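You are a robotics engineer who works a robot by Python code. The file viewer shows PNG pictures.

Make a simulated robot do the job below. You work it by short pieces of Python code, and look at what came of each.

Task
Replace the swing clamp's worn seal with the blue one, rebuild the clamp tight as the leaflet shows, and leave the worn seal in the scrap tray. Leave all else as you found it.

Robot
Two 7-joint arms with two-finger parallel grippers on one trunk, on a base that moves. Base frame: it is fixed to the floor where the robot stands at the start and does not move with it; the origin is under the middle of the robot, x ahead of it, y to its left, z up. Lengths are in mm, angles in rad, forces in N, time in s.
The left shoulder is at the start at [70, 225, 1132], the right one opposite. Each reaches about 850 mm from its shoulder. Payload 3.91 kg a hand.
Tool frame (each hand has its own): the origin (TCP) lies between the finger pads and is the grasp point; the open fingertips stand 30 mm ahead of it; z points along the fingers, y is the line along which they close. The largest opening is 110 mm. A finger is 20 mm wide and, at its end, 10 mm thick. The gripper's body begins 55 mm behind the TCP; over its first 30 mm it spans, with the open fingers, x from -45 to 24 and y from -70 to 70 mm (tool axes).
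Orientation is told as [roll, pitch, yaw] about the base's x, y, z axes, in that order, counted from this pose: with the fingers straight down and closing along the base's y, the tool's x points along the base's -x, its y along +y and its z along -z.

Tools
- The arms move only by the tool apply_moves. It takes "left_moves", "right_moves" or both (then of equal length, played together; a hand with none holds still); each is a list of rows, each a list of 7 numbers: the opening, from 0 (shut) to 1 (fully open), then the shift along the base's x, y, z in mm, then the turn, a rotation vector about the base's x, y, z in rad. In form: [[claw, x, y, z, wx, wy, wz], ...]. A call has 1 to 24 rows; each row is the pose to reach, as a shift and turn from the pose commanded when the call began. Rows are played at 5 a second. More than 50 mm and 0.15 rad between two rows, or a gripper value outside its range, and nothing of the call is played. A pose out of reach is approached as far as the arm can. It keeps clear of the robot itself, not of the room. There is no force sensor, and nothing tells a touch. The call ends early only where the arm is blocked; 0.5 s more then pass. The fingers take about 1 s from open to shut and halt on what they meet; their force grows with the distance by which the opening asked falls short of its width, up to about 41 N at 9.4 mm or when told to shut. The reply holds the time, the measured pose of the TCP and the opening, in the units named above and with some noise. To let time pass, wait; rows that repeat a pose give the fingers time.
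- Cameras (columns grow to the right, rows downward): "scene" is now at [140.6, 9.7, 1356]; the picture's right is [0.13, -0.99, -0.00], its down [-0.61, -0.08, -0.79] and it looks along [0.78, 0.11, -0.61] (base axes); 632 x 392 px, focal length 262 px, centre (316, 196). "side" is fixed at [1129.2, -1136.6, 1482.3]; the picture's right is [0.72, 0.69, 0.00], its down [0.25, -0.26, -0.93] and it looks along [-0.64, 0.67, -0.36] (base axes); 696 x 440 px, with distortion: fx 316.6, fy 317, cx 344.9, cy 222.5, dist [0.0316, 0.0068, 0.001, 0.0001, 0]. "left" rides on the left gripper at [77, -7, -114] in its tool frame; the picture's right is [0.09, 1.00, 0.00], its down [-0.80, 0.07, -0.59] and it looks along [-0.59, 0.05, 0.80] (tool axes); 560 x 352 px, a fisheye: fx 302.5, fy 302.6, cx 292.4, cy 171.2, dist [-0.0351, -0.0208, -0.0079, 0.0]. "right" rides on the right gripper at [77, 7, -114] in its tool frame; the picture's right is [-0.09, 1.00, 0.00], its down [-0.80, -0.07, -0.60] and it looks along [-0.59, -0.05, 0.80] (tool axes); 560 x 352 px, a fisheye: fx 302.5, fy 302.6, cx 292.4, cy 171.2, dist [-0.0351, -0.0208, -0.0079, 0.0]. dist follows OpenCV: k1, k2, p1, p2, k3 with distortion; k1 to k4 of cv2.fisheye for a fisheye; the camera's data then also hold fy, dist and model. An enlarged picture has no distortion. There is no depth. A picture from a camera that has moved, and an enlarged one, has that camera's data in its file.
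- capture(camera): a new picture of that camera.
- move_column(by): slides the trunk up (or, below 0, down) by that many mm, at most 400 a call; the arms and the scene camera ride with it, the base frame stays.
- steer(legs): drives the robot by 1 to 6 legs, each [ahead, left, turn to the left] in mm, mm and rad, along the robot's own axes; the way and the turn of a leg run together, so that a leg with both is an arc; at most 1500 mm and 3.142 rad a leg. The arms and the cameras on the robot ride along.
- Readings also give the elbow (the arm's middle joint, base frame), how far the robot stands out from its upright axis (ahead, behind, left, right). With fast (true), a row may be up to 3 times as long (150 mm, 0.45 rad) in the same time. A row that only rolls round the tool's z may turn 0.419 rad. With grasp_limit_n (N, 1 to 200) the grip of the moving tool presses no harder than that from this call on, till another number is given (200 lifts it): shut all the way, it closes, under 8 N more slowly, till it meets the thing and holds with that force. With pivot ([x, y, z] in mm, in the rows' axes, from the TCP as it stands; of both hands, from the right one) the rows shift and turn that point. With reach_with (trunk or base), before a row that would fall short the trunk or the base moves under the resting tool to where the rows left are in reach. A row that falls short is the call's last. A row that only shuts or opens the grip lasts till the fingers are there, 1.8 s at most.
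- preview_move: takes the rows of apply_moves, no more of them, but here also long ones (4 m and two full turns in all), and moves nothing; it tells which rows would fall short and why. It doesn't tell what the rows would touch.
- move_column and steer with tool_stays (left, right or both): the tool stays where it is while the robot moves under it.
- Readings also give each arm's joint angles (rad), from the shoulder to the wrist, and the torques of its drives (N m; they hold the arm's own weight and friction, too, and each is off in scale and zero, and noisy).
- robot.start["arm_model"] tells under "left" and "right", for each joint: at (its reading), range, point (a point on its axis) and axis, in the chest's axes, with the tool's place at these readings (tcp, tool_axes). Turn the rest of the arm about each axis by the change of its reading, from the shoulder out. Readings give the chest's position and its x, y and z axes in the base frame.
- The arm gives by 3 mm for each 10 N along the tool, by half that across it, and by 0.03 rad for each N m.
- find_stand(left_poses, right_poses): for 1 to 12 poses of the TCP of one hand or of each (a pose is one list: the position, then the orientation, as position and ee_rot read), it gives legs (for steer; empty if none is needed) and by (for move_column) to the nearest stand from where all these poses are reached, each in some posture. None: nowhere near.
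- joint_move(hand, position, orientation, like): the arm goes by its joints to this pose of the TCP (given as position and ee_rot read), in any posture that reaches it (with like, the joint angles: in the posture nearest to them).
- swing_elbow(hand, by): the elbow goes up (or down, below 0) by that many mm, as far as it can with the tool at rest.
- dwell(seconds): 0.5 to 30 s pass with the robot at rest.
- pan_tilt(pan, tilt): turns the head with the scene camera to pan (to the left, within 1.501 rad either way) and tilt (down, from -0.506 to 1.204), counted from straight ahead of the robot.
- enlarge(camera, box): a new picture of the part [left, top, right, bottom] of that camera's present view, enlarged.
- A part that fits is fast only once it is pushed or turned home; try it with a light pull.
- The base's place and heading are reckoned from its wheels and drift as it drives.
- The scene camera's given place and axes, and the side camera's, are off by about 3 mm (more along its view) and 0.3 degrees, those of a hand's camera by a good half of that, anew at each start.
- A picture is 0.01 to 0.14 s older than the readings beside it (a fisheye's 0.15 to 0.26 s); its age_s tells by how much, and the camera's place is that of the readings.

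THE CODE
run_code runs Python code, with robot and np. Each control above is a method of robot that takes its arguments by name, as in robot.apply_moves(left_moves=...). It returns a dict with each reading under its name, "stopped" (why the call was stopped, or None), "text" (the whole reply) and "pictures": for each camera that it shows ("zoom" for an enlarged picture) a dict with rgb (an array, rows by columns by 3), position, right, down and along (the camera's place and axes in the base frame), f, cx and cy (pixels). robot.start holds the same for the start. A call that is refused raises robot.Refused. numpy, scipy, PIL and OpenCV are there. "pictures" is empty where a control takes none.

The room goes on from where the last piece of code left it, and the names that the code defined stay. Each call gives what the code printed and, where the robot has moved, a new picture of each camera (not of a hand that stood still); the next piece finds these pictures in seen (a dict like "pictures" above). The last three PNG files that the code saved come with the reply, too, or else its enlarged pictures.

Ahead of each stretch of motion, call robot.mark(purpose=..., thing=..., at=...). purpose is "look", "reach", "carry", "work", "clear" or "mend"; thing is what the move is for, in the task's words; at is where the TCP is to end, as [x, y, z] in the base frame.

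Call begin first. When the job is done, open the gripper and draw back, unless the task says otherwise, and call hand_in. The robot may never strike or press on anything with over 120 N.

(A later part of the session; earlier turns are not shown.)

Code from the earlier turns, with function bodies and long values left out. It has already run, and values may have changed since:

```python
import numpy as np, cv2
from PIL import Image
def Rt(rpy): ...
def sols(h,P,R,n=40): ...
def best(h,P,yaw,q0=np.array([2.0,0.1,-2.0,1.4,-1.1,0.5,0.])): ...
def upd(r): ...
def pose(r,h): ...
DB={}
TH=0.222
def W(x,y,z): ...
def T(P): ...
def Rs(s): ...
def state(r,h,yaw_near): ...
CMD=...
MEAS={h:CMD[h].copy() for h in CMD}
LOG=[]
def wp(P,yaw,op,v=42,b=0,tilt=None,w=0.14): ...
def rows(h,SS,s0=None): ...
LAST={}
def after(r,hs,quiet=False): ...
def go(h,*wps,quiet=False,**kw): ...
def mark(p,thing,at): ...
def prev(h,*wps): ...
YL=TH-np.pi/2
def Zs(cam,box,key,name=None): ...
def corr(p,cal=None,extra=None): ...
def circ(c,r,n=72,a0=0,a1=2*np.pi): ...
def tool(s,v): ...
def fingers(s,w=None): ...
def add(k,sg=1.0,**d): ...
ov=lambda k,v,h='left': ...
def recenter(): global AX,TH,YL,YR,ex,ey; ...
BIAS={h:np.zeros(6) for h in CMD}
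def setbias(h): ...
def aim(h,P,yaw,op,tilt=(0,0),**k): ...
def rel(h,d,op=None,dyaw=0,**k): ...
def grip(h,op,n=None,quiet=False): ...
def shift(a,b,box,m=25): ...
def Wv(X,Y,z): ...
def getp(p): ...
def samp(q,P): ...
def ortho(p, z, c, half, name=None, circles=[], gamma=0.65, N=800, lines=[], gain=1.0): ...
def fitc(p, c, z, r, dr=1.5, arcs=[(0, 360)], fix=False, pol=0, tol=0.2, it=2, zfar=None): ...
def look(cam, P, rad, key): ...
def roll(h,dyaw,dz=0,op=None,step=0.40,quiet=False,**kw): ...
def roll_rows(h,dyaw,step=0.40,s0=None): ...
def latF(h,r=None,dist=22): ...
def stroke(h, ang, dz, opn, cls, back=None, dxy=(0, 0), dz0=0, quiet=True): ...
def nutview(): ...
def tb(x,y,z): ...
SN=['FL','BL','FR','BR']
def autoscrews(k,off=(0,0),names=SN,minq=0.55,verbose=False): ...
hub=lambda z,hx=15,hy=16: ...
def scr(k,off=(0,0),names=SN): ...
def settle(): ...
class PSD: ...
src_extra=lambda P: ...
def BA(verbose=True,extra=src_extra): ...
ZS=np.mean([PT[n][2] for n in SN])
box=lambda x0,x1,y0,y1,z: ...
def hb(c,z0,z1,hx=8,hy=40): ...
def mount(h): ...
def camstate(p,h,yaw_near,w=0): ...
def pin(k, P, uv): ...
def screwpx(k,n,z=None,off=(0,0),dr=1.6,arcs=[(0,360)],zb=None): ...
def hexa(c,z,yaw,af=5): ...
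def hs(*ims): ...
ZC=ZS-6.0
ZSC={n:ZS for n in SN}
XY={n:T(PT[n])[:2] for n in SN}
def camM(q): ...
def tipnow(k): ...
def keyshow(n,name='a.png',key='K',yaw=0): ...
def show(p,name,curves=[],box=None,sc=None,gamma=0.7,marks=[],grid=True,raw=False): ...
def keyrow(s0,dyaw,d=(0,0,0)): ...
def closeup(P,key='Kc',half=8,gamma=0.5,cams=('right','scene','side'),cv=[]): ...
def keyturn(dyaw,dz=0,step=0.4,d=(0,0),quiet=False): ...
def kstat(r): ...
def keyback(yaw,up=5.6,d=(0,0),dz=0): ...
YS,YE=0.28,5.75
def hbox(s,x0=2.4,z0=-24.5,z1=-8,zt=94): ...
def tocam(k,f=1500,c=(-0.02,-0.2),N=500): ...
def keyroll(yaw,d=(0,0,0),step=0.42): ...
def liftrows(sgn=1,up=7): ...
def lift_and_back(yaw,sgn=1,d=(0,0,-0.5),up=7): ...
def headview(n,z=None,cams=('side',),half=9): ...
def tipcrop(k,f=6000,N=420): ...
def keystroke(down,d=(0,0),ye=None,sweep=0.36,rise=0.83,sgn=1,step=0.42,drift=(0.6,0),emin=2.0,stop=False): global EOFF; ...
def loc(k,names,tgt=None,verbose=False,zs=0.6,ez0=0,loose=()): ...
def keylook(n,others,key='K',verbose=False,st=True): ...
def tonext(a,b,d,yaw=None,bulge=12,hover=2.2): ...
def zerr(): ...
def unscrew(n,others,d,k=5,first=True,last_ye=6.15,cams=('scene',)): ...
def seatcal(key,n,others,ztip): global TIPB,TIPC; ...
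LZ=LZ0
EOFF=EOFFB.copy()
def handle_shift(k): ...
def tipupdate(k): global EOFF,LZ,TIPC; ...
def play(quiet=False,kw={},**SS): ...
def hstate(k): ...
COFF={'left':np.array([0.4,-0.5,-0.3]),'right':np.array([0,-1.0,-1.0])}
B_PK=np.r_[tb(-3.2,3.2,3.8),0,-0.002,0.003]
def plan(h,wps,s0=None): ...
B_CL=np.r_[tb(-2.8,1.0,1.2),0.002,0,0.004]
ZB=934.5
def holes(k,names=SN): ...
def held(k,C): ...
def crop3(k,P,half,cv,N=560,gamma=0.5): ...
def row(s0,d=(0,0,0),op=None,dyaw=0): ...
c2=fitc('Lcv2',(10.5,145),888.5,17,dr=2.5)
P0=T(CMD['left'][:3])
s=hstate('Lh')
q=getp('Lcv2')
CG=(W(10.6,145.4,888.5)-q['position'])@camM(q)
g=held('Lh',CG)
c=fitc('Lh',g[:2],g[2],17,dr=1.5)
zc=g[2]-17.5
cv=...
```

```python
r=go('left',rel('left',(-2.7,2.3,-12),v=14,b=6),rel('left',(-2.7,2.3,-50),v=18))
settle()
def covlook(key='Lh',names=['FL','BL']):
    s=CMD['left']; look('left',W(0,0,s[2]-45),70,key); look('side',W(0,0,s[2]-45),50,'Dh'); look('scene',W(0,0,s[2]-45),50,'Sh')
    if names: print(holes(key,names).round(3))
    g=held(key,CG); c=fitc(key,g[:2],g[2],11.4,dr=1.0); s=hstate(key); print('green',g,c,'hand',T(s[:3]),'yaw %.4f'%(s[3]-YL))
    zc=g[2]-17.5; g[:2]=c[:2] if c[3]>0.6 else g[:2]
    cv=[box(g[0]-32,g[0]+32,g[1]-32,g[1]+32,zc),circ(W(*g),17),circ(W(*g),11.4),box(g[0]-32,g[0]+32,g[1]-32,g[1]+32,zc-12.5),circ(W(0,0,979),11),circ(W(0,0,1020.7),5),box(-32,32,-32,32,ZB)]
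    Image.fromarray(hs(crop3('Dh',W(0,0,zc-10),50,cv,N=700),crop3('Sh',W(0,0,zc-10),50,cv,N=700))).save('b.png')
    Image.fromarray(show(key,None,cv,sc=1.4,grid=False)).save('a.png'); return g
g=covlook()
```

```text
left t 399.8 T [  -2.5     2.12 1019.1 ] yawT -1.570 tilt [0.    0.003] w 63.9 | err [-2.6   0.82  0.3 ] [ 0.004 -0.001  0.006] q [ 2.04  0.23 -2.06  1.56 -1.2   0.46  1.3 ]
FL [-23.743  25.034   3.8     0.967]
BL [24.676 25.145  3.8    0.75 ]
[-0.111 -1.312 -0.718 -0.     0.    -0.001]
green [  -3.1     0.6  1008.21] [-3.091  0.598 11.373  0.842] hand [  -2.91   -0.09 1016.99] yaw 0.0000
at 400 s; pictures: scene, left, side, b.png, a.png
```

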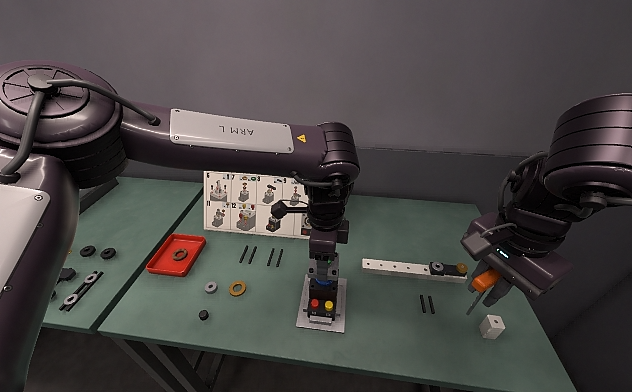

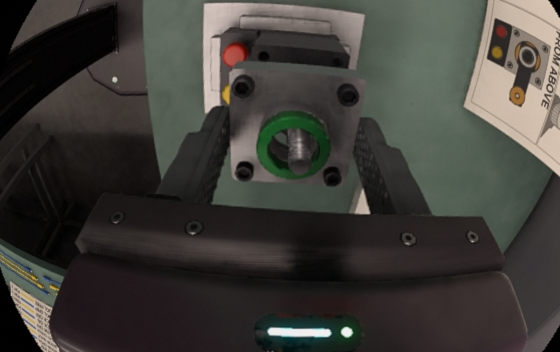

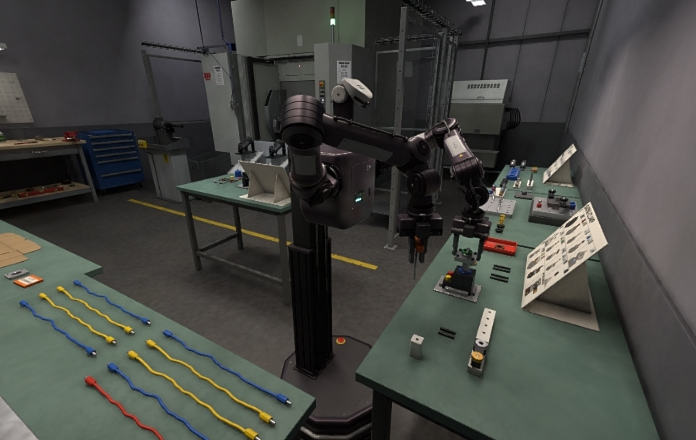

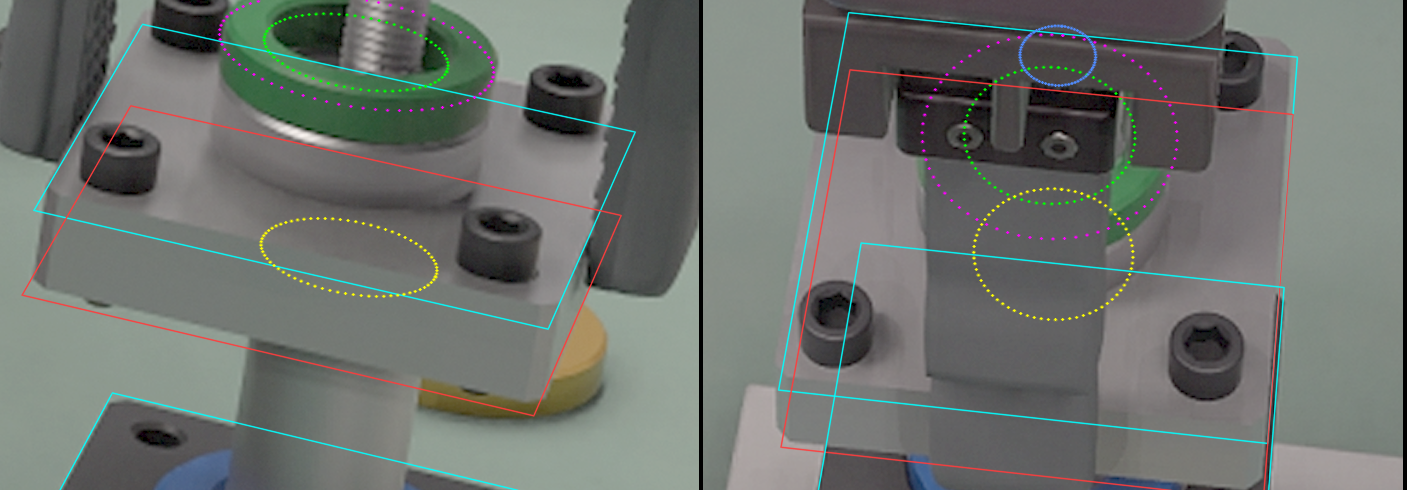

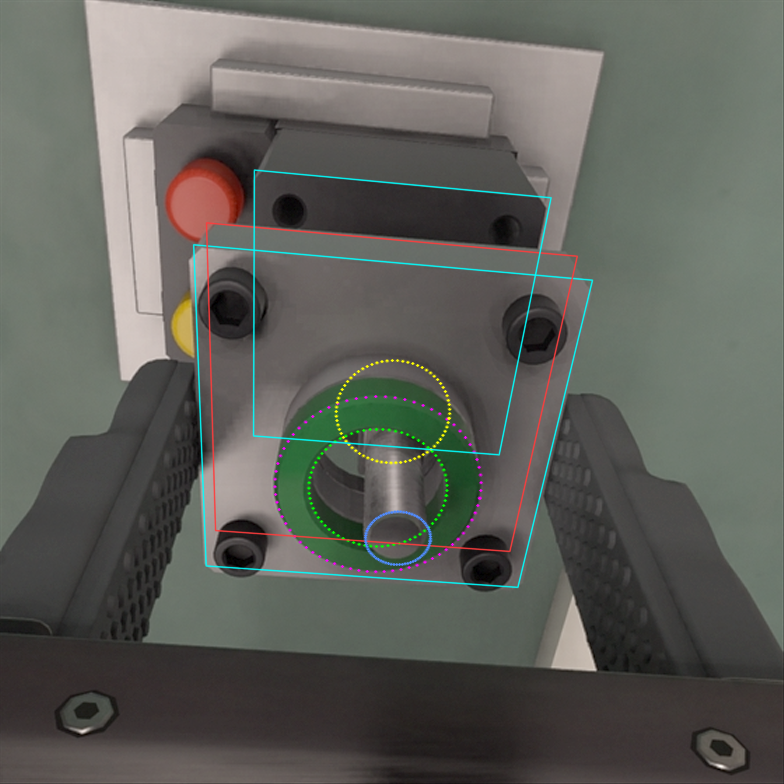

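```python
r=go('left',rel('left',(3.0,-0.9,-1.5),v=3))
settle(); g=covlook()
print('rod top',fitc('Lh',(0,0),1020.7,4.3,dr=1.3))
```

```text
left t 401.7 T [   1.69    2.49 1019.6 ] yawT -1.570 tilt [0.    0.003] w 63.9 | err [-1.41  2.09  2.3 ] [ 0.004 -0.001  0.006] q [ 2.04  0.22 -2.06  1.54 -1.2   0.46  1.3 ]
FL [-23.276  24.57    3.8     1.   ]
BL [24.891 24.387  3.8    0.85 ]
[-0.556 -0.669 -0.252 -0.     0.     0.002]
green [   0.35    0.12 1009.26] [ 0.381  0.182 11.368  0.883] hand [   0.55   -0.57 1018.04] yaw 0.0047
rod top [0.297 0.711 5.018 0.683]
at 402 s; pictures: scene, left, side, b.png, a.png
```

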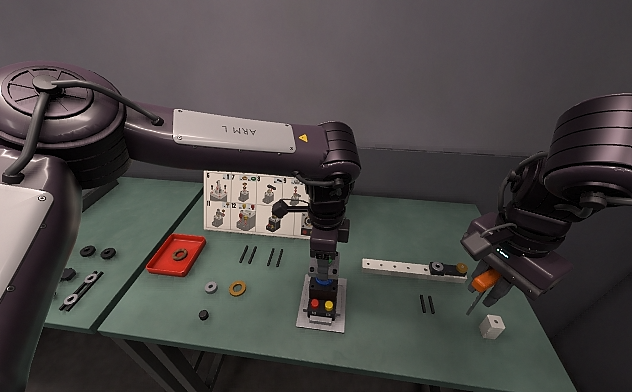

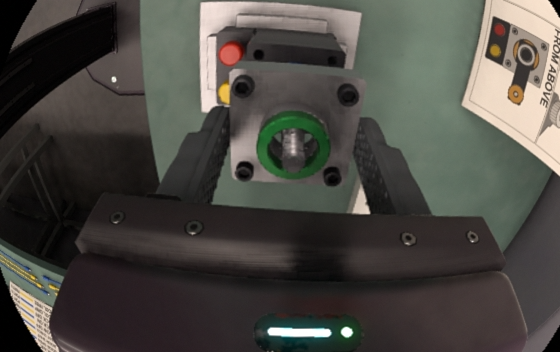

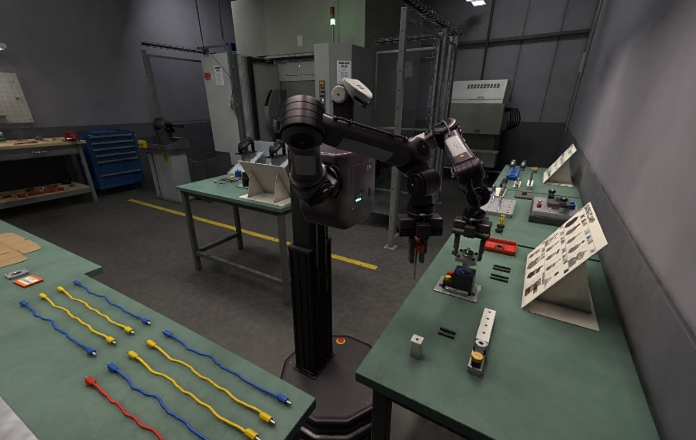

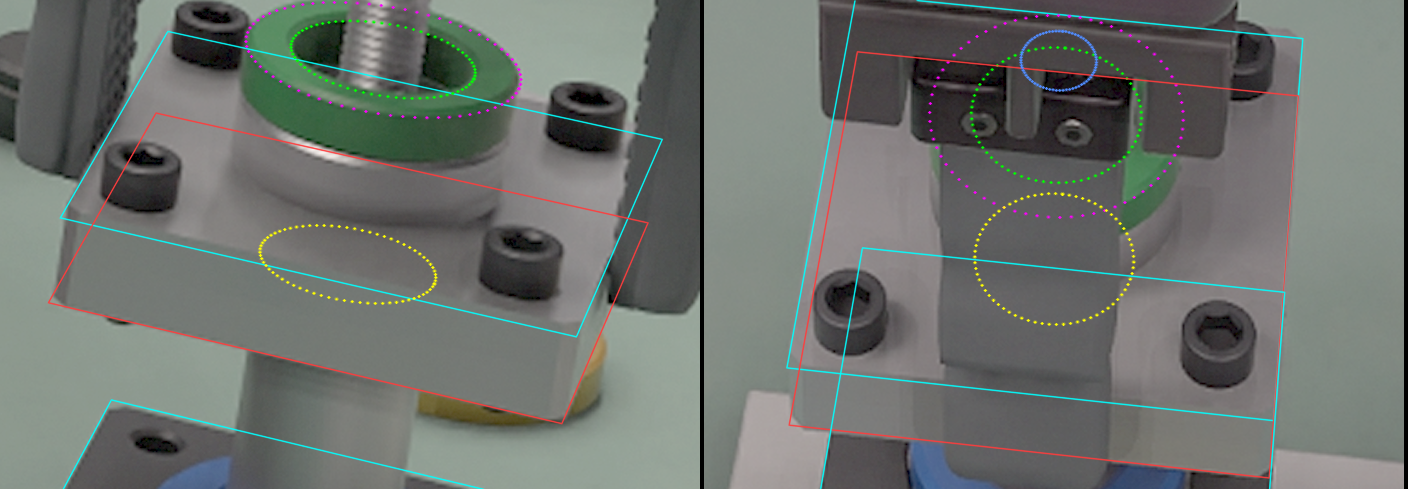

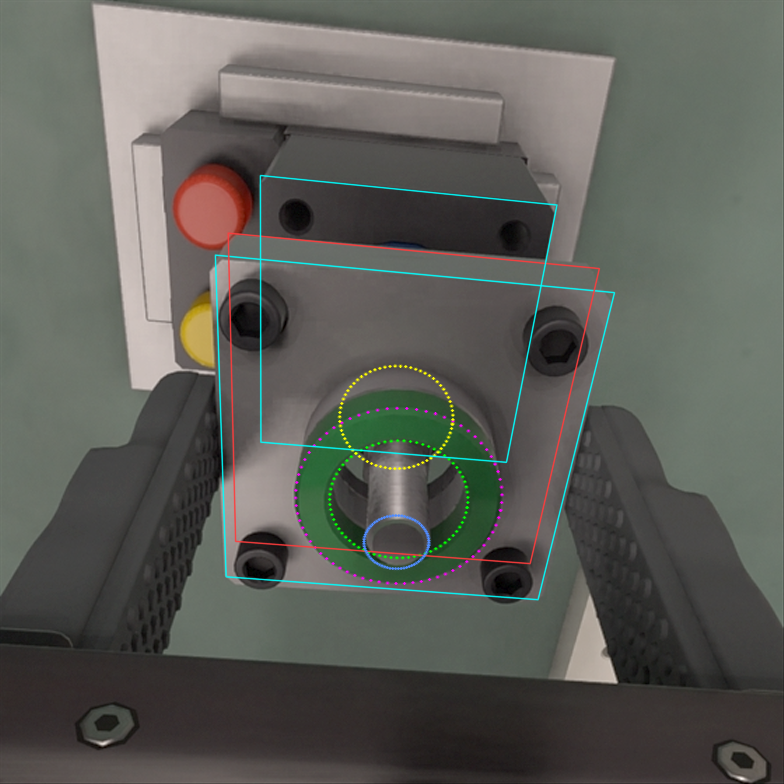

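```python
def lz(h='left'):
    p=robot.capture(camera=h)['pictures'][h]; s=camstate(p,h,CMD[h][3]); s[:3]-=Rs(s)@COFF[h]
    return (s[2]+MEAS[h][2])/2-CMD[h][2]
print(lz(),latF('left'),LAST['r']['left_joint torques'])
r=go('left',rel('left',(-0.1,0.1,-12),v=4)); e=lz(); print(e,latF('left'),r['left_joint torques'])
if e<3.2:
    r=go('left',rel('left',(0,0,-12),v=4)); e=lz(); print(e,latF('left'),r['left_joint torques'])
settle(); g=covlook(names=[])
```

```text
0.8977440573995636 [ 0.6 -0.1] [29.92, 0.53, 7.6, -4.64, 0.06, -0.12, 0.14]
left t 403.1 T [   0.19    2.22 1006.9 ] yawT -1.570 tilt [0.    0.003] w 63.9 | err [-2.81  1.72  1.6 ] [ 0.004 -0.001  0.006] q [ 2.02  0.22 -2.09  1.55 -1.17  0.45  1.31]
2.0167658835475777 [1.3 0.7] [29.6, 0.18, 7.77, -4.52, -0.1, -0.3, 0.28]
left t 404.0 T [  0.04   1.12 994.3 ] yawT -1.570 tilt [0.    0.003] w 63.9 | err [-2.96  0.62  1.  ] [ 0.004 -0.001  0.006] q [ 2.    0.22 -2.09  1.54 -1.16  0.43  1.31]
1.2087740627553103 [1.3 0.2] [29.94, 0.47, 7.38, -4.22, 0.03, -0.28, 0.2]
green [  0.41   0.86 986.26] [ 0.876  0.739 11.742  0.742] hand [  0.61   0.17 995.04] yaw 0.0002
at 405 s; pictures: scene, left, side, b.png, a.png
```

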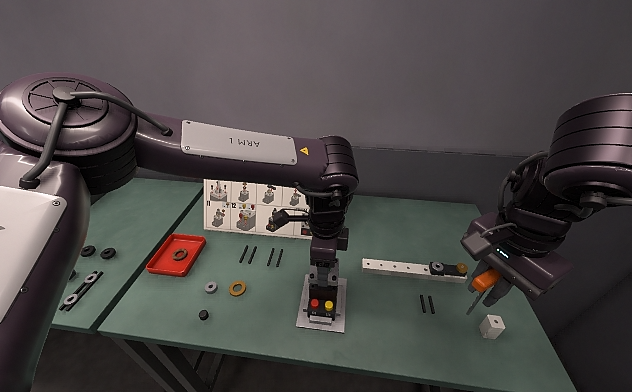

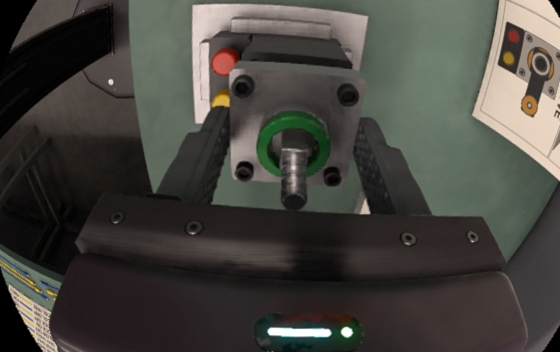

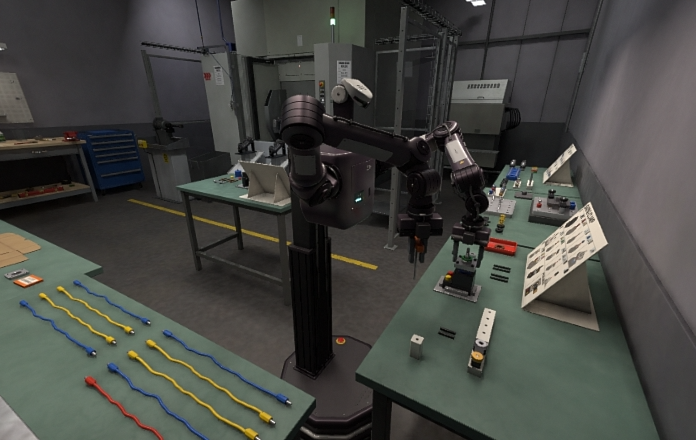

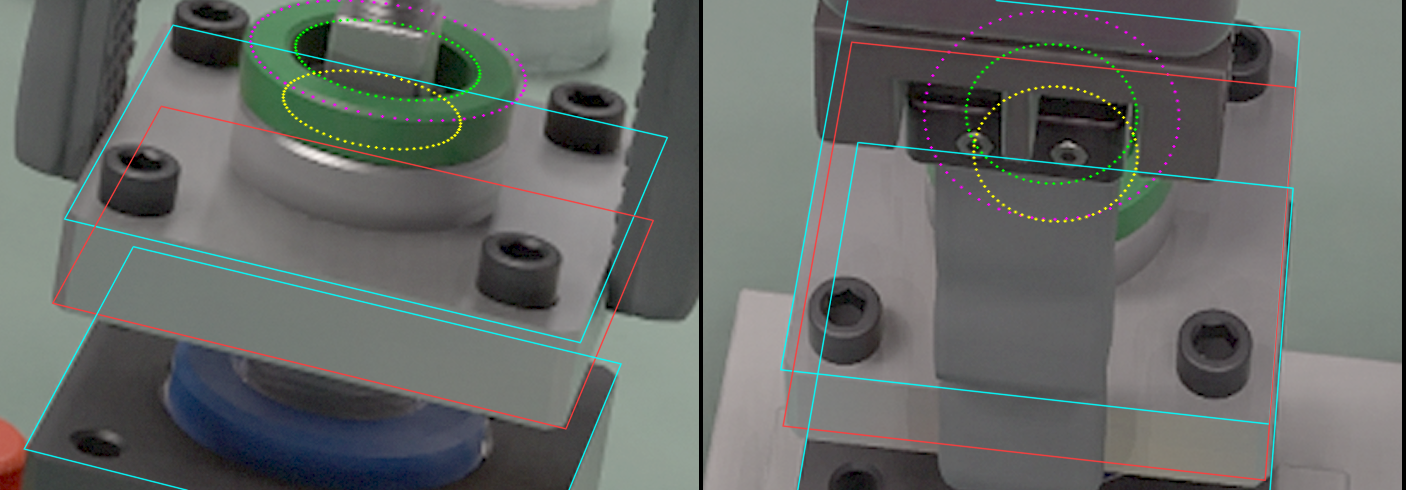

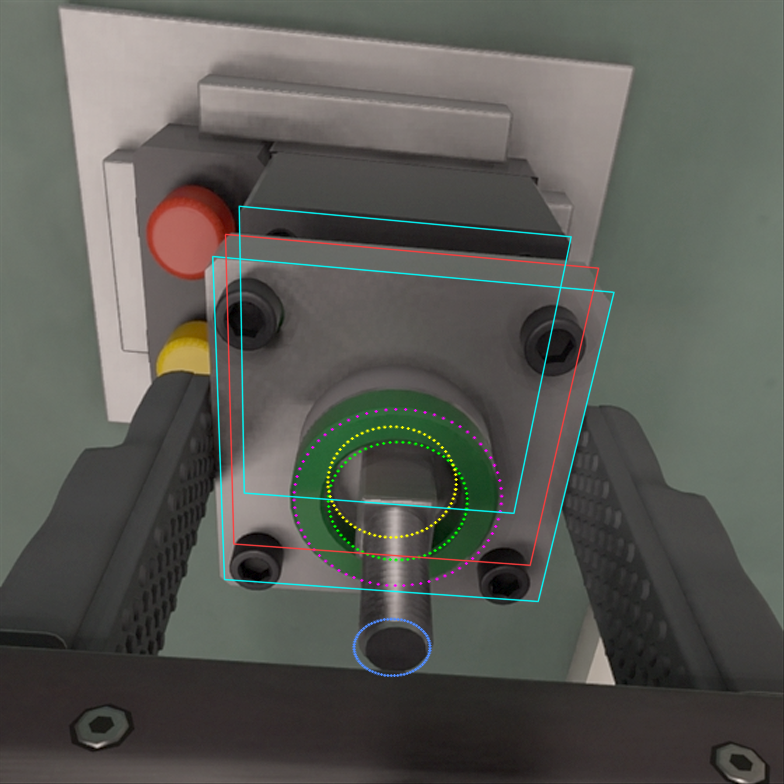

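```python
r=go('left',rel('left',(-0.2,-0.3,-12),v=5),rel('left',(-0.2,-0.3,-20),v=2.5)); e=lz(); print(e,latF('left'),r['left_joint torques'])
if e<3:
    r=go('left',rel('left',(0,0,-3),v=1.5)); e=lz(); print(e,latF('left'),r['left_joint torques'])
settle(); 
look('left',W(0,0,945),60,'Lh'); look('side',W(0,0,945),50,'Dh'); look('scene',W(0,0,945),50,'Sh')
g=held('Lh',CG); print(g)
cv=[box(-32,32,-32,32,ZC),box(-32,32,-32,32,ZB),circ(W(0,0,964.6),17)]+[circ(W(*XY[n],ZS+4.1),4.85) for n in SN]
Image.fromarray(hs(crop3('Dh',W(0,0,945),50,cv,N=700),crop3('Sh',W(0,0,945),50,cv,N=700))).save('b.png')
Image.fromarray(show('Lh',None,cv,sc=1.4,grid=False)).save('a.png')
```

```text
left t 406.0 T [ -1.26   0.81 976.1 ] yawT -1.570 tilt [0.    0.003] w 63.9 | err [-4.06  0.61  2.8 ] [ 0.004 -0.001  0.006] q [ 1.96  0.21 -2.1   1.54 -1.14  0.39  1.32]
2.0998192928072967 [1.  0.2] [29.77, 0.33, 7.67, -3.72, 0.02, -0.22, 0.18]
left t 406.4 T [  0.16   1.2  973.4 ] yawT -1.570 tilt [0.001 0.002] w 63.9 | err [-2.64  1.    3.1 ] [ 0.004 -0.001  0.005] q [ 1.96  0.21 -2.1   1.53 -1.13  0.39  1.31]
2.204919143347297 [ 2.8 -1.1] [26.68, 0.32, 7.03, -3.85, 0.48, -0.52, 0.13]
[ -0.48   1.18 962.72]
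at 407 s; pictures: scene, left, side, b.png, a.png
```

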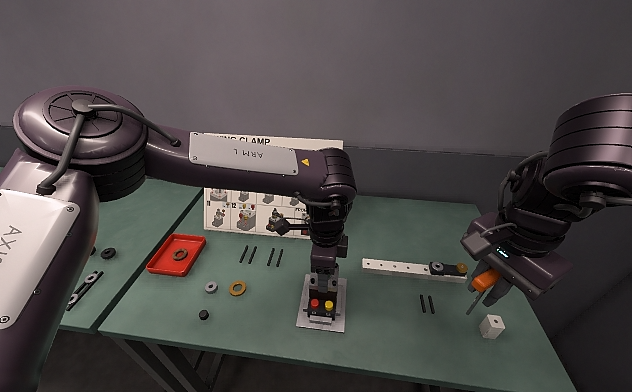

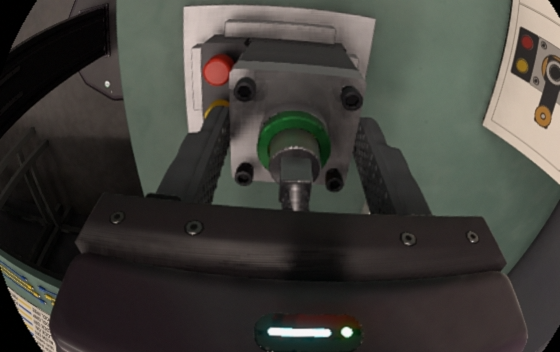

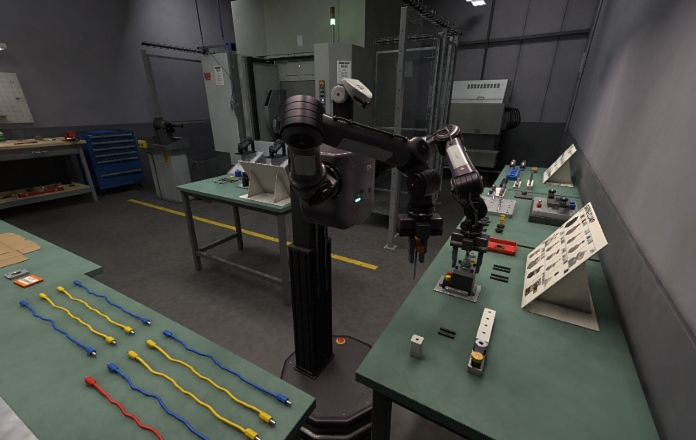

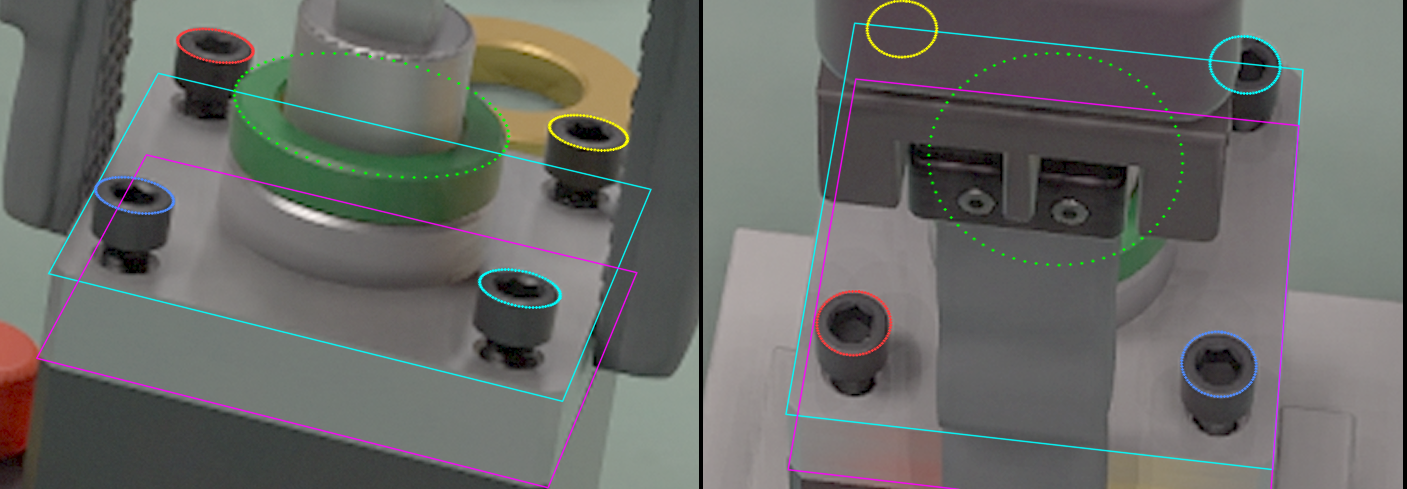

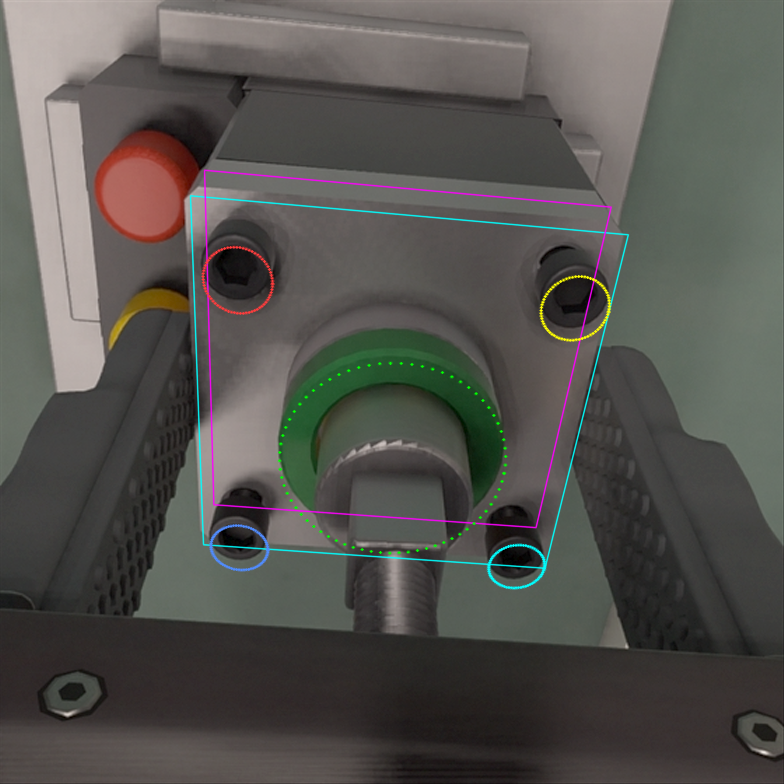

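```python
last=None
for c,m,r in LOG:
    k=tuple(T(c['left'][:3]).round(0))
    kr=T(c['right'][:3]).round(0)
    if abs(kr[0])<40 and abs(kr[1])<40 and kr[2]<1060 and k!=last:
        print(r['t'],k,'yaw',round(c['left'][3]-TH,2),kr,r['right_joint angles'],r.get('right_elbow'),r['chest'] if 'chest' in r else ''); last=k
print(LAST['r'].keys())
for c,m,r in LOG:
    if 150<r['t']<175: print(r['t'],T(c['right'][:3]),round(c['right'][3]-TH,2),r['right_joint angles'][6],r['right_joint torques'][6],m['right'][6])
```

```text
107.9 (np.float64(-28.0), np.float64(268.0), np.float64(1007.0)) yaw -0.7 [   1.    0. 1058.] [2.176, -0.073, -2.152, 1.365, -1.072, 0.707, 1.442] [632.6, -431.0, 1398.2] 
dict_keys(['stopped', 'text', 't', 'left_position', 'left_ee_rot', 'left_gripper_width', 'left_joint angles', 'left_joint torques', 'left_elbow', 'right_position', 'right_ee_rot', 'right_gripper_width', 'right_joint angles', 'right_joint torques', 'right_elbow', 'trunk travel left (down, up)', 'robot x, y, heading', 'stands out', 'chest position', 'chest axes', 'head pan, tilt', 'pictures'])
154.0 [ -22.62  -24.24 1046.09] 5.75 -2.473 -0.03 17.3
154.5 [ -22.62  -24.24 1046.09] 5.75 -2.475 -0.01 17.3
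155.5 [ -22.69  -24.4  1053.09] 5.68 -2.417 -0.04 17.3
156.0 [ -22.69  -24.4  1053.09] 5.68 -2.417 0.0 17.3
159.1 [ -22.78  -22.   1053.1 ] 0.28 2.676 -0.02 17.3
159.6 [ -22.78  -22.   1053.1 ] 0.28 2.672 -0.05 17.3
163.8 [ -23.09  -24.43 1047.39] 5.75 -2.456 -0.05 17.3
167.7 [ -23.27  -22.09 1054.39] 0.28 2.665 -0.03 17.3
168.2 [ -23.27  -22.09 1054.39] 0.28 2.662 -0.03 17.3
172.5 [ -22.03  -24.42 1048.26] 5.75 -2.463 -0.02 17.3
at 407 s; pictures: none, as the robot has not moved
```

```python
mark('clear','cover',W(-10.5,221,945))
r=grip('left',78,quiet=True)
BIAS['left'][:3]=B_PK[:3]
r=go('left',rel('left',(0,4,22),v=20,b=12),wp(W(-3,95,1000),None,78,v=42,b=45),aim('left',W(-10.5,221,975),YL,56,v=42,b=25),aim('left',W(-10.5,221,940),YL,56,v=25))
settle()
p=robot.capture(camera='scene')['pictures']['scene']
Image.fromarray(p['rgb']).resize((1264,784)).save('c.png')
z=robot.enlarge(camera='scene',box=[200,128,348,246])['pictures']['zoom']; Image.fromarray(z['rgb']).save('a.png')
look('side',W(0,0,945),50,'Dh'); look('scene',W(0,0,945),50,'Sh')
cv=[box(-32,32,-32,32,ZC),box(-32,32,-32,32,ZB),circ(W(0,0,964.6),17)]+[circ(W(*XY[n],ZS+4.1),4.85) for n in SN]
Image.fromarray(hs(crop3('Dh',W(0,0,945),50,cv,N=700),crop3('Sh',W(0,0,945),50,cv,N=700))).save('b.png')
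```

```text
left t 410.6 T [ -9.42 216.62 938.1 ] yawT -1.570 tilt [-0.002  0.002] w 55.8 | err [-2.12 -1.18  1.9 ] [ 0.004 -0.003  0.004] q [ 1.95  0.78 -2.22  1.7  -1.16  0.21  0.88]
at 411 s; pictures: scene, left, side, c.png, a.png, b.png
```

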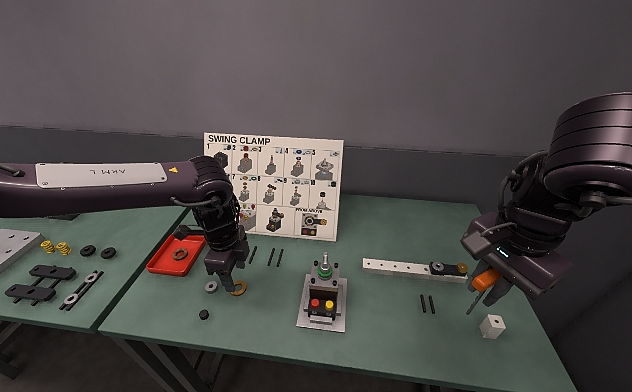

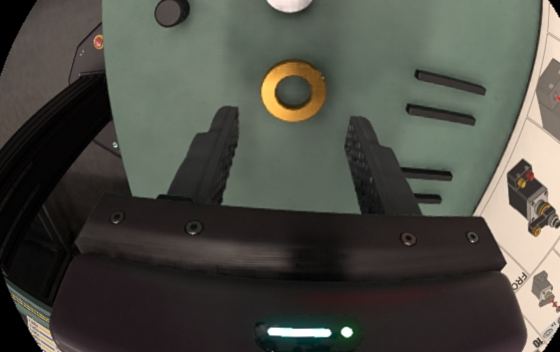

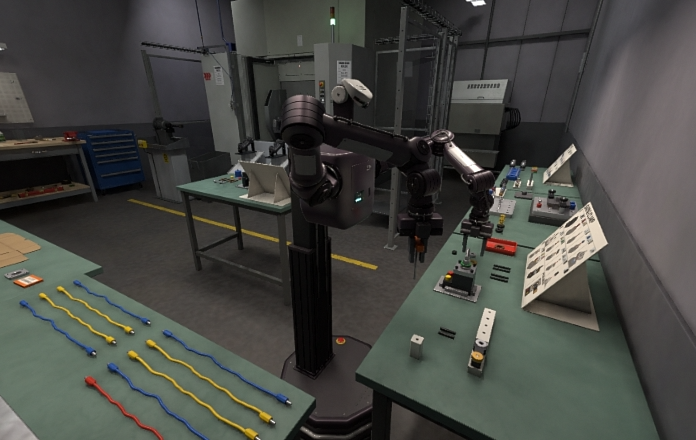

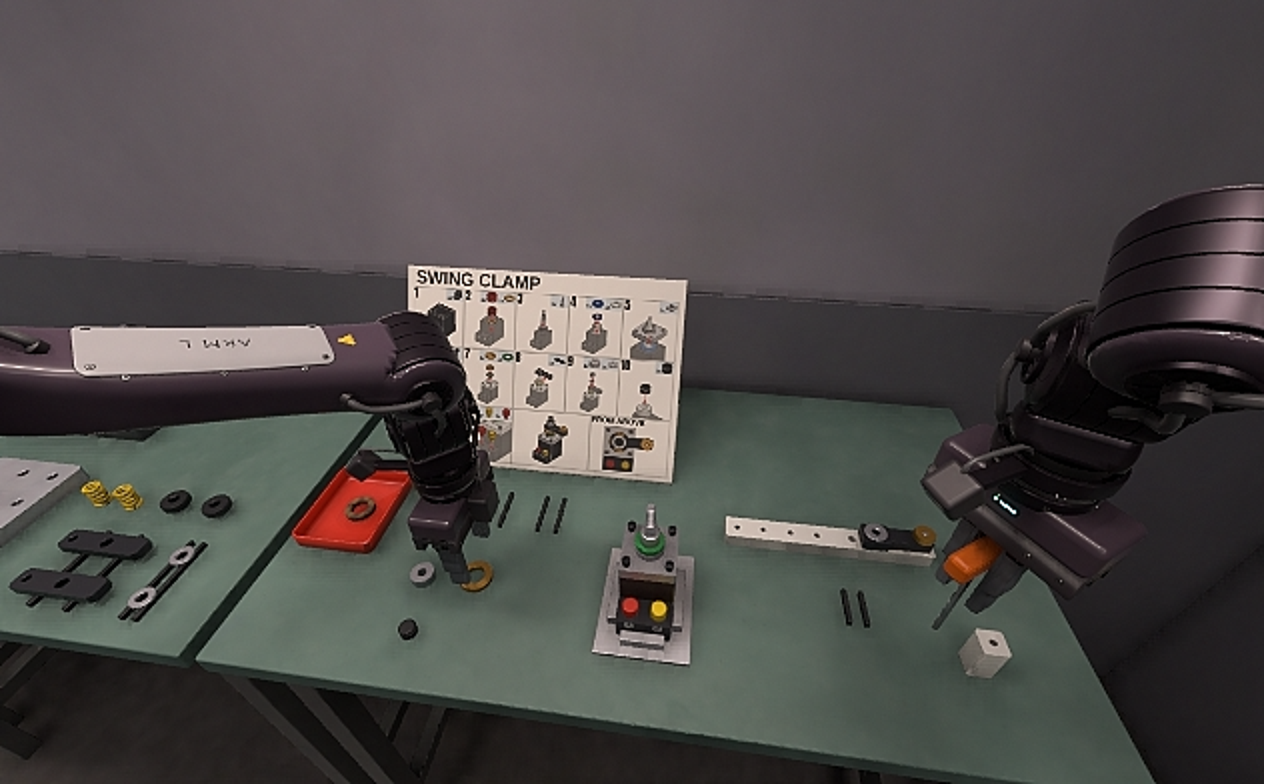

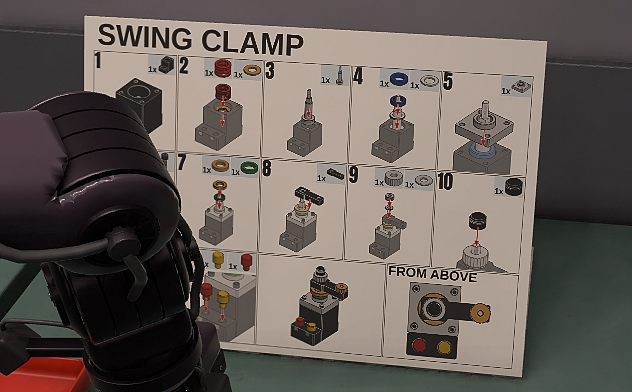

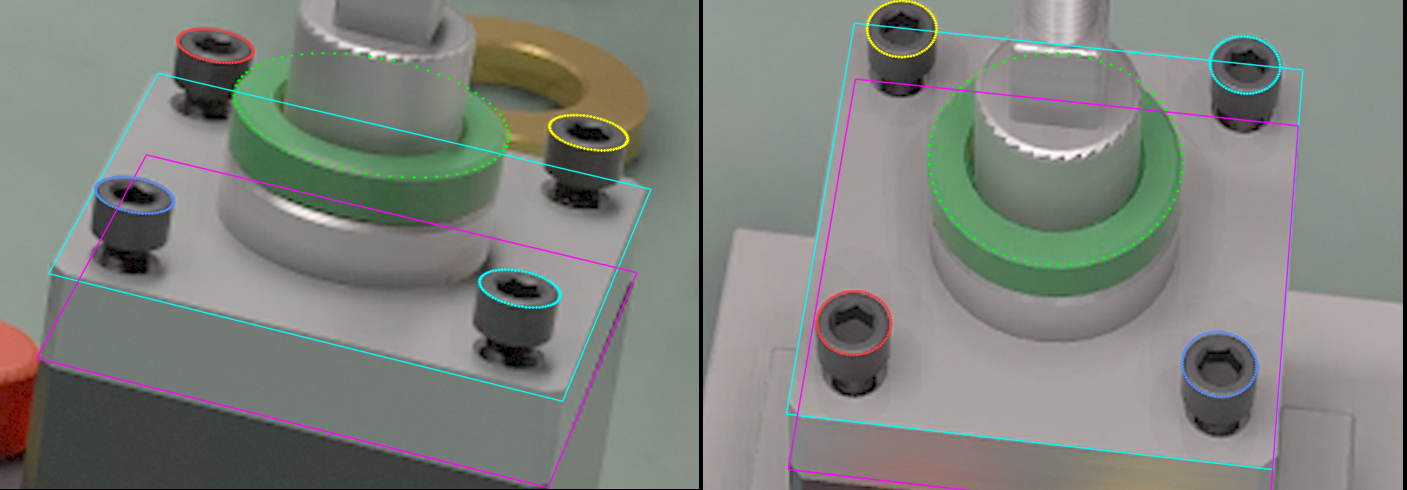

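```python
print([ (k,DB[k]['cam']) for k in DB][:60])
z=robot.enlarge(camera='side',box=[515,195,615,310])['pictures']['zoom']; Image.fromarray(z['rgb']).save('a.png')
import os; print(os.listdir('.'))
```

```text
[('L0', 'left'), ('R0', 'right'), ('S0', 'scene'), ('L1', 'left'), ('D1', 'side'), ('S1', 'scene'), ('D00', 'side'), ('D02', 'side'), ('D2', 'side'), ('L2', 'left'), ('D3', 'side'), ('L2_0', 'left'), ('L2_1', 'left'), ('L2_2', 'left'), ('L2_3', 'left'), ('L3', 'left'), ('S3', 'scene'), ('D4', 'side'), ('Lcap', 'left'), ('D5', 'side'), ('Lcap2', 'left'), ('tmp', 'side'), ('tmp2', 'scene'), ('Dnut0', 'side'), ('Snut0', 'scene'), ('L4', 'left'), ('L5', 'left'), ('Dnut1', 'side'), ('L6', 'left'), ('L7', 'left'), ('LN3', 'left'), ('LN4', 'left'), ('LN5', 'left'), ('LN6', 'left'), ('LN7', 'left'), ('LN8', 'left'), ('LN9', 'left'), ('Lnut', 'left'), ('Dnut2', 'side'), ('R1', 'right'), ('Lpark', 'left'), ('R2', 'right'), ('R2f', 'right'), ('D6', 'side'), ('S6', 'scene'), ('R3', 'right'), ('R4', 'right'), ('Rarm0', 'right'), ('Darm0', 'side'), ('Sbar', 'scene'), ('Dbar', 'side'), ('Rarm1', 'right'), ('Drod', 'side'), ('Srod', 'scene'), ('Skey', 'scene'), ('Dkey', 'side'), ('Rkey0', 'right'), ('Rkey1', 'right'), ('K1', 'right'), ('DK1', 'side')]
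['now.json', '.link', '.new', 'a.png', '.mark', 'c.png', '.shown', 'printed.txt', 'pics', 'b.png']
at 411 s; pictures: a.png
```

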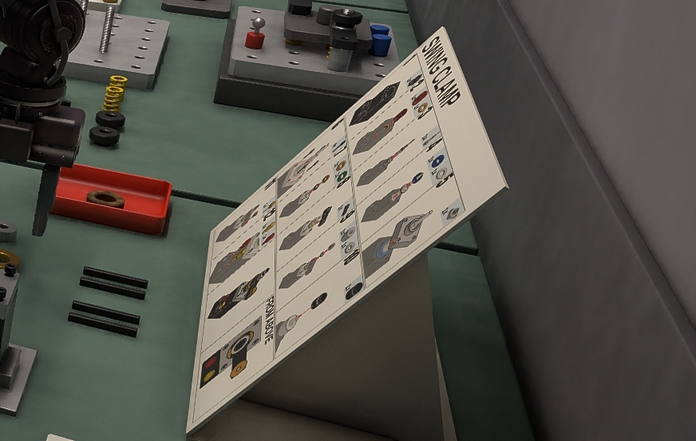

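```python
from scipy.ndimage import gaussian_filter1d
def headz(n,cam='side',z=None):
    z=ZSC[n] if z is None else z; look(cam,W(*XY[n],ZS),20,'hz'); q=getp('hz'); c0=T(q['position']); v=XY[n]-c0[:2]; L=np.linalg.norm(v); v/=L; tn=(c0[2]-z)/L
    best=None
    for o in(-2,-1,0,1,2):
        c=fitc('hz',XY[n]+v*o,z,4.85,dr=1.2,zfar=z-6,fix=True,pol=1,tol=0.25)
        if best is None or c[3]>best[3]: best=c
    return z+((best[:2]-XY[n])@v)*tn,best[3]
for n in SN: print(n,np.round(headz(n),2),np.round(headz(n,'scene'),2))
n='FR'
s=CMD['right'].copy(); s[3]=TH+YE
P=W(*XY[n],ZSC[n]+4+LZ)-Rs(s)@EOFF-BIAS['right'][:3]*[1,1,0]
mark('reach','cover screw (front right) with the hex key',P)
wps=[wp(P+tb(-25,-70,32),TH+5.45,None,v=42,b=35),wp(P+tb(0,0,14),TH+YE,None,v=30,b=8,w=0.1),wp(P,TH+YE,None,v=8)]
prev('right',*wps)
r=go('right',*wps)
d=keylook(n,['FL','BL','BR'],verbose=True); keyshow(n)
```

```text
FL [957.38   0.76] [962.07   0.92]
BL [957.33   0.8 ] [957.04   0.82]
FR [957.39   0.84] [961.87   0.85]
BR [957.29   0.67] [954.17   0.84]
9 every row is in reach
right t 413.9 T [ -25.73  -22.61 1051.7 ] yawT 5.746 tilt [0.001 0.001] w 17.0 | err [-3.31  1.94  1.29] [-0.004  0.     0.002] q [ 2.24  0.02 -2.17  1.57 -0.99  0.66 -2.64]
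FL [-23.253  25.872   4.83    0.8  ]
BL [25.198 25.921  4.83   0.717]
BR [ 24.941 -21.967   4.83    0.517]
FR [-23.279 -22.205   4.83    0.857]
  tip-socket FR [-2.16  0.78  3.75] screws 3 cost 3.6 E [ 0.2 -2.2 -1.7] ez0 -2.4 tipdx 0.72 handle -5.2
at 414 s; pictures: scene, right, side, a.png
```

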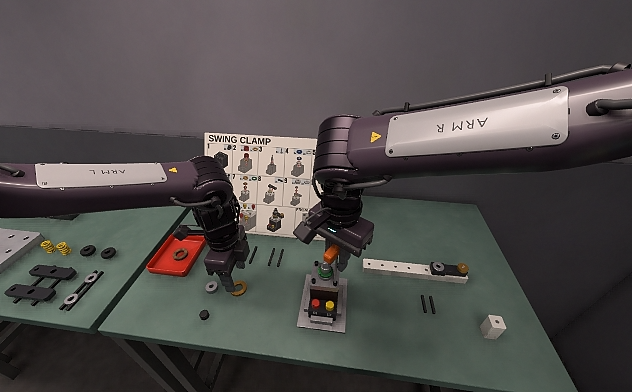

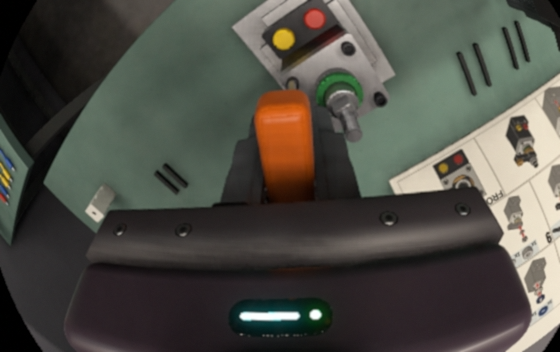

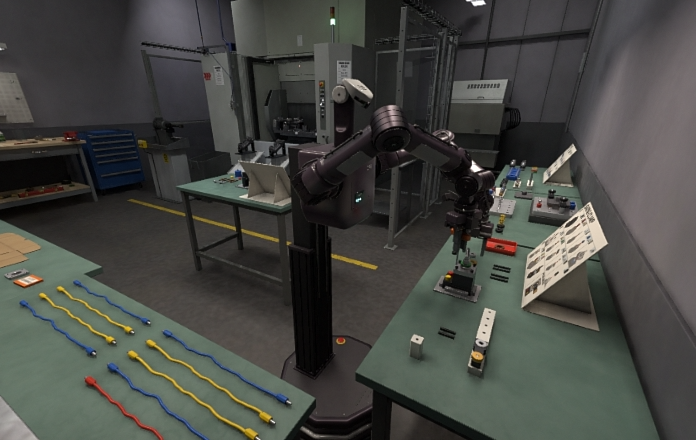

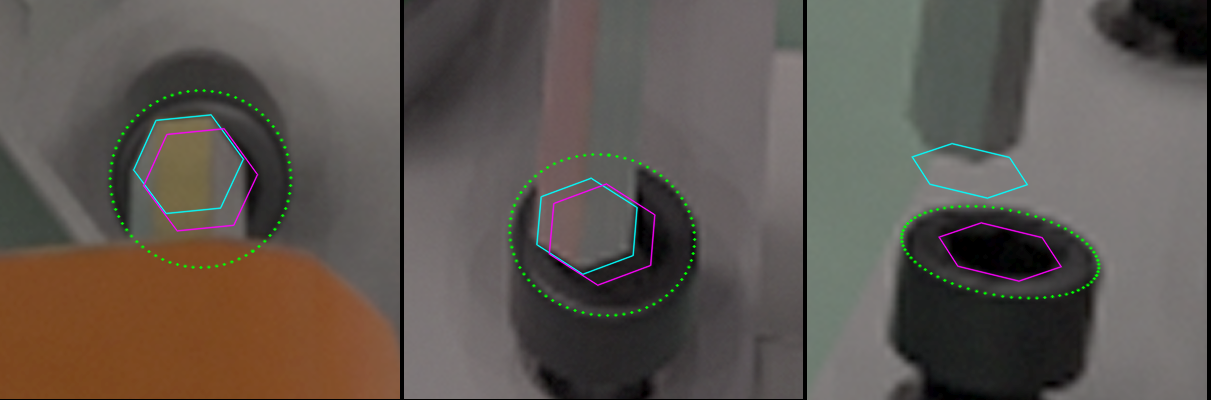

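```python
ZOFF=[1.6]
def keylook(n,others,key='K',verbose=False,st=True):
    if st: settle()
    look('right',W(*(XY[n]*0.5),ZS),55,key); dx=tipupdate(key); DB[key].pop('E',None); ez0=(CMD['right'][2]-LZ+ZOFF[0])-tipnow(key)[2]
    m=loc(key,others+[n],n,verbose,zs=0.45,ez0=ez0*0.8,loose=[k for k in SN if ZSC[k]>ZS+3.9]); t=tipnow(key)
    d=np.r_[t[:2]-XY[n],t[2]-ZSC[n]]; print('  tip-socket',n,d.round(2),'screws',m,'cost %.1f'%DB[key].get('cost',-1),'E',DB[key]['E'][:3].round(1),'ez0 %.1f tipdx %.2f handle %.1f'%(ez0,dx,handle_shift(key))); return d
d=keylook(n,['FL','BL','BR'],st=False)
r=play(right=np.array([keyrow(CMD['right'],0,(-d[0]*f,-d[1]*f,(2.0-d[2])*f)) for f in(0.5,1)]))
d=keylook(n,['FL','BL','BR']); keyshow(n)
```

```text
tip-socket FR [-2.47  0.97  4.73] screws 4 cost 2.4 E [-0.2 -2.  -0.6] ez0 -0.8 tipdx 0.69 handle -5.8
right t 415.0 T [ -21.94  -23.99 1048.3 ] yawT 5.746 tilt [-0.001  0.001] w 17.0 | err [-1.99  1.53  0.62] [-0.004 -0.002  0.002] q [ 2.23  0.02 -2.18  1.56 -0.98  0.66 -2.64]
  tip-socket FR [-0.38  0.23  2.84] screws 3 cost 1.7 E [-0.4 -1.5 -1.4] ez0 -1.7 tipdx 0.97 handle -1.6
at 416 s; pictures: scene, right, side, a.png
```

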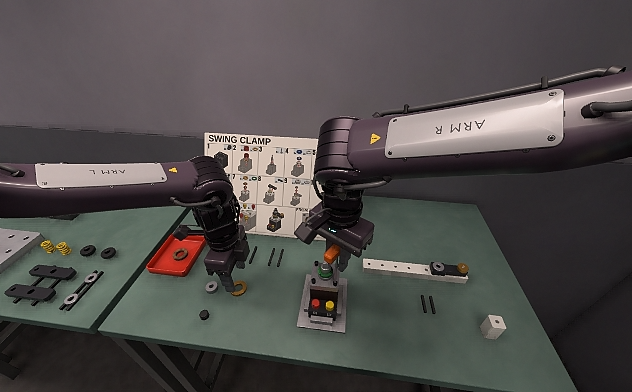

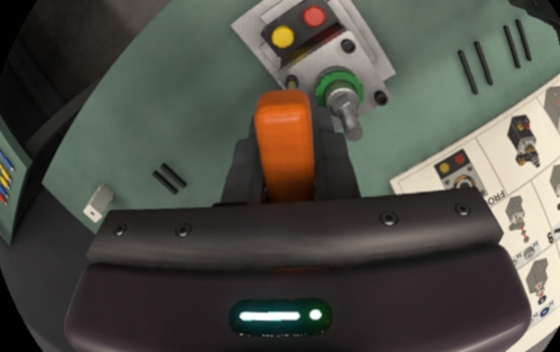

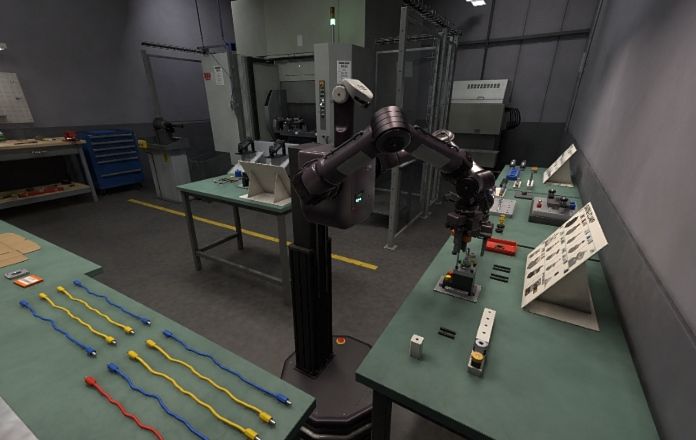

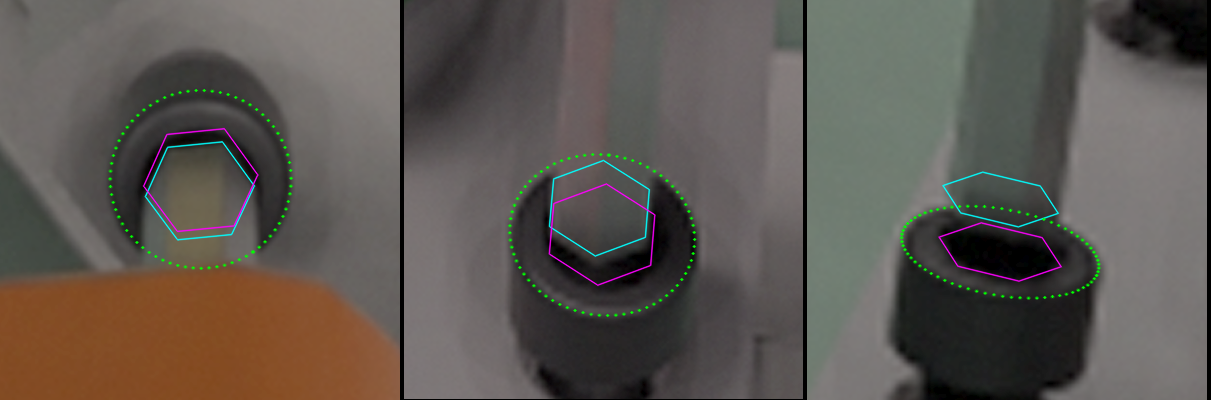

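```python
def hexphase(k,n,z=None,c=None):
    z=ZSC[n] if z is None else z; q=getp(k); best=None
    c0=XY[n] if c is None else c
    A=np.radians(np.arange(0,360,3.)); U=np.stack([np.cos(A),np.sin(A)],1)
    for dx in np.arange(-0.8,0.81,0.2):
      for dy in np.arange(-0.8,0.81,0.2):
        for ph in np.radians(np.arange(0,60,4.)):
            rr=2.62/np.cos(((A-ph)%(np.pi/3))-np.pi/6)
            P1=c0+[dx,dy]+U*(rr+0.25)[:,None]; P2=c0+[dx,dy]+U*(rr-0.25)[:,None]
            v=(np.sqrt(samp(q,Wv(P1[None,:,0],P1[None,:,1],z)).mean(-1)+2)-np.sqrt(samp(q,Wv(P2[None,:,0],P2[None,:,1],z)).mean(-1)+2)).mean()
            if best is None or v>best[0]: best=(v,ph,dx,dy)
    return best
PH={}; ims=[]
for m in SN:
    b=hexphase('Sh',m); PH[m]=b[1]; print(m,np.round(b,2),np.degrees(b[1]))
    a=b[1]+np.arange(7)*np.pi/3; L=[W(XY[m][0]+b[2]+3.02*np.cos(x),XY[m][1]+b[3]+3.02*np.sin(x),ZSC[m]) for x in a]
    ims.append(ortho('Sh',ZSC[m],XY[m],6,None,lines=[L],N=330,gamma=0.5))
Image.fromarray(hs(*ims)).save('a.png')
```

```text
FL [ 1.58  0.98 -0.6  -0.  ] 56.0
BL [ 1.61  0.21 -0.4  -0.  ] 12.000000000000002
FR [ 1.85  0.7  -0.8  -0.2 ] 40.0
BR [ 1.72  0.84 -0.6  -0.4 ] 48.00000000000001
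at 416 s; pictures: a.png
```

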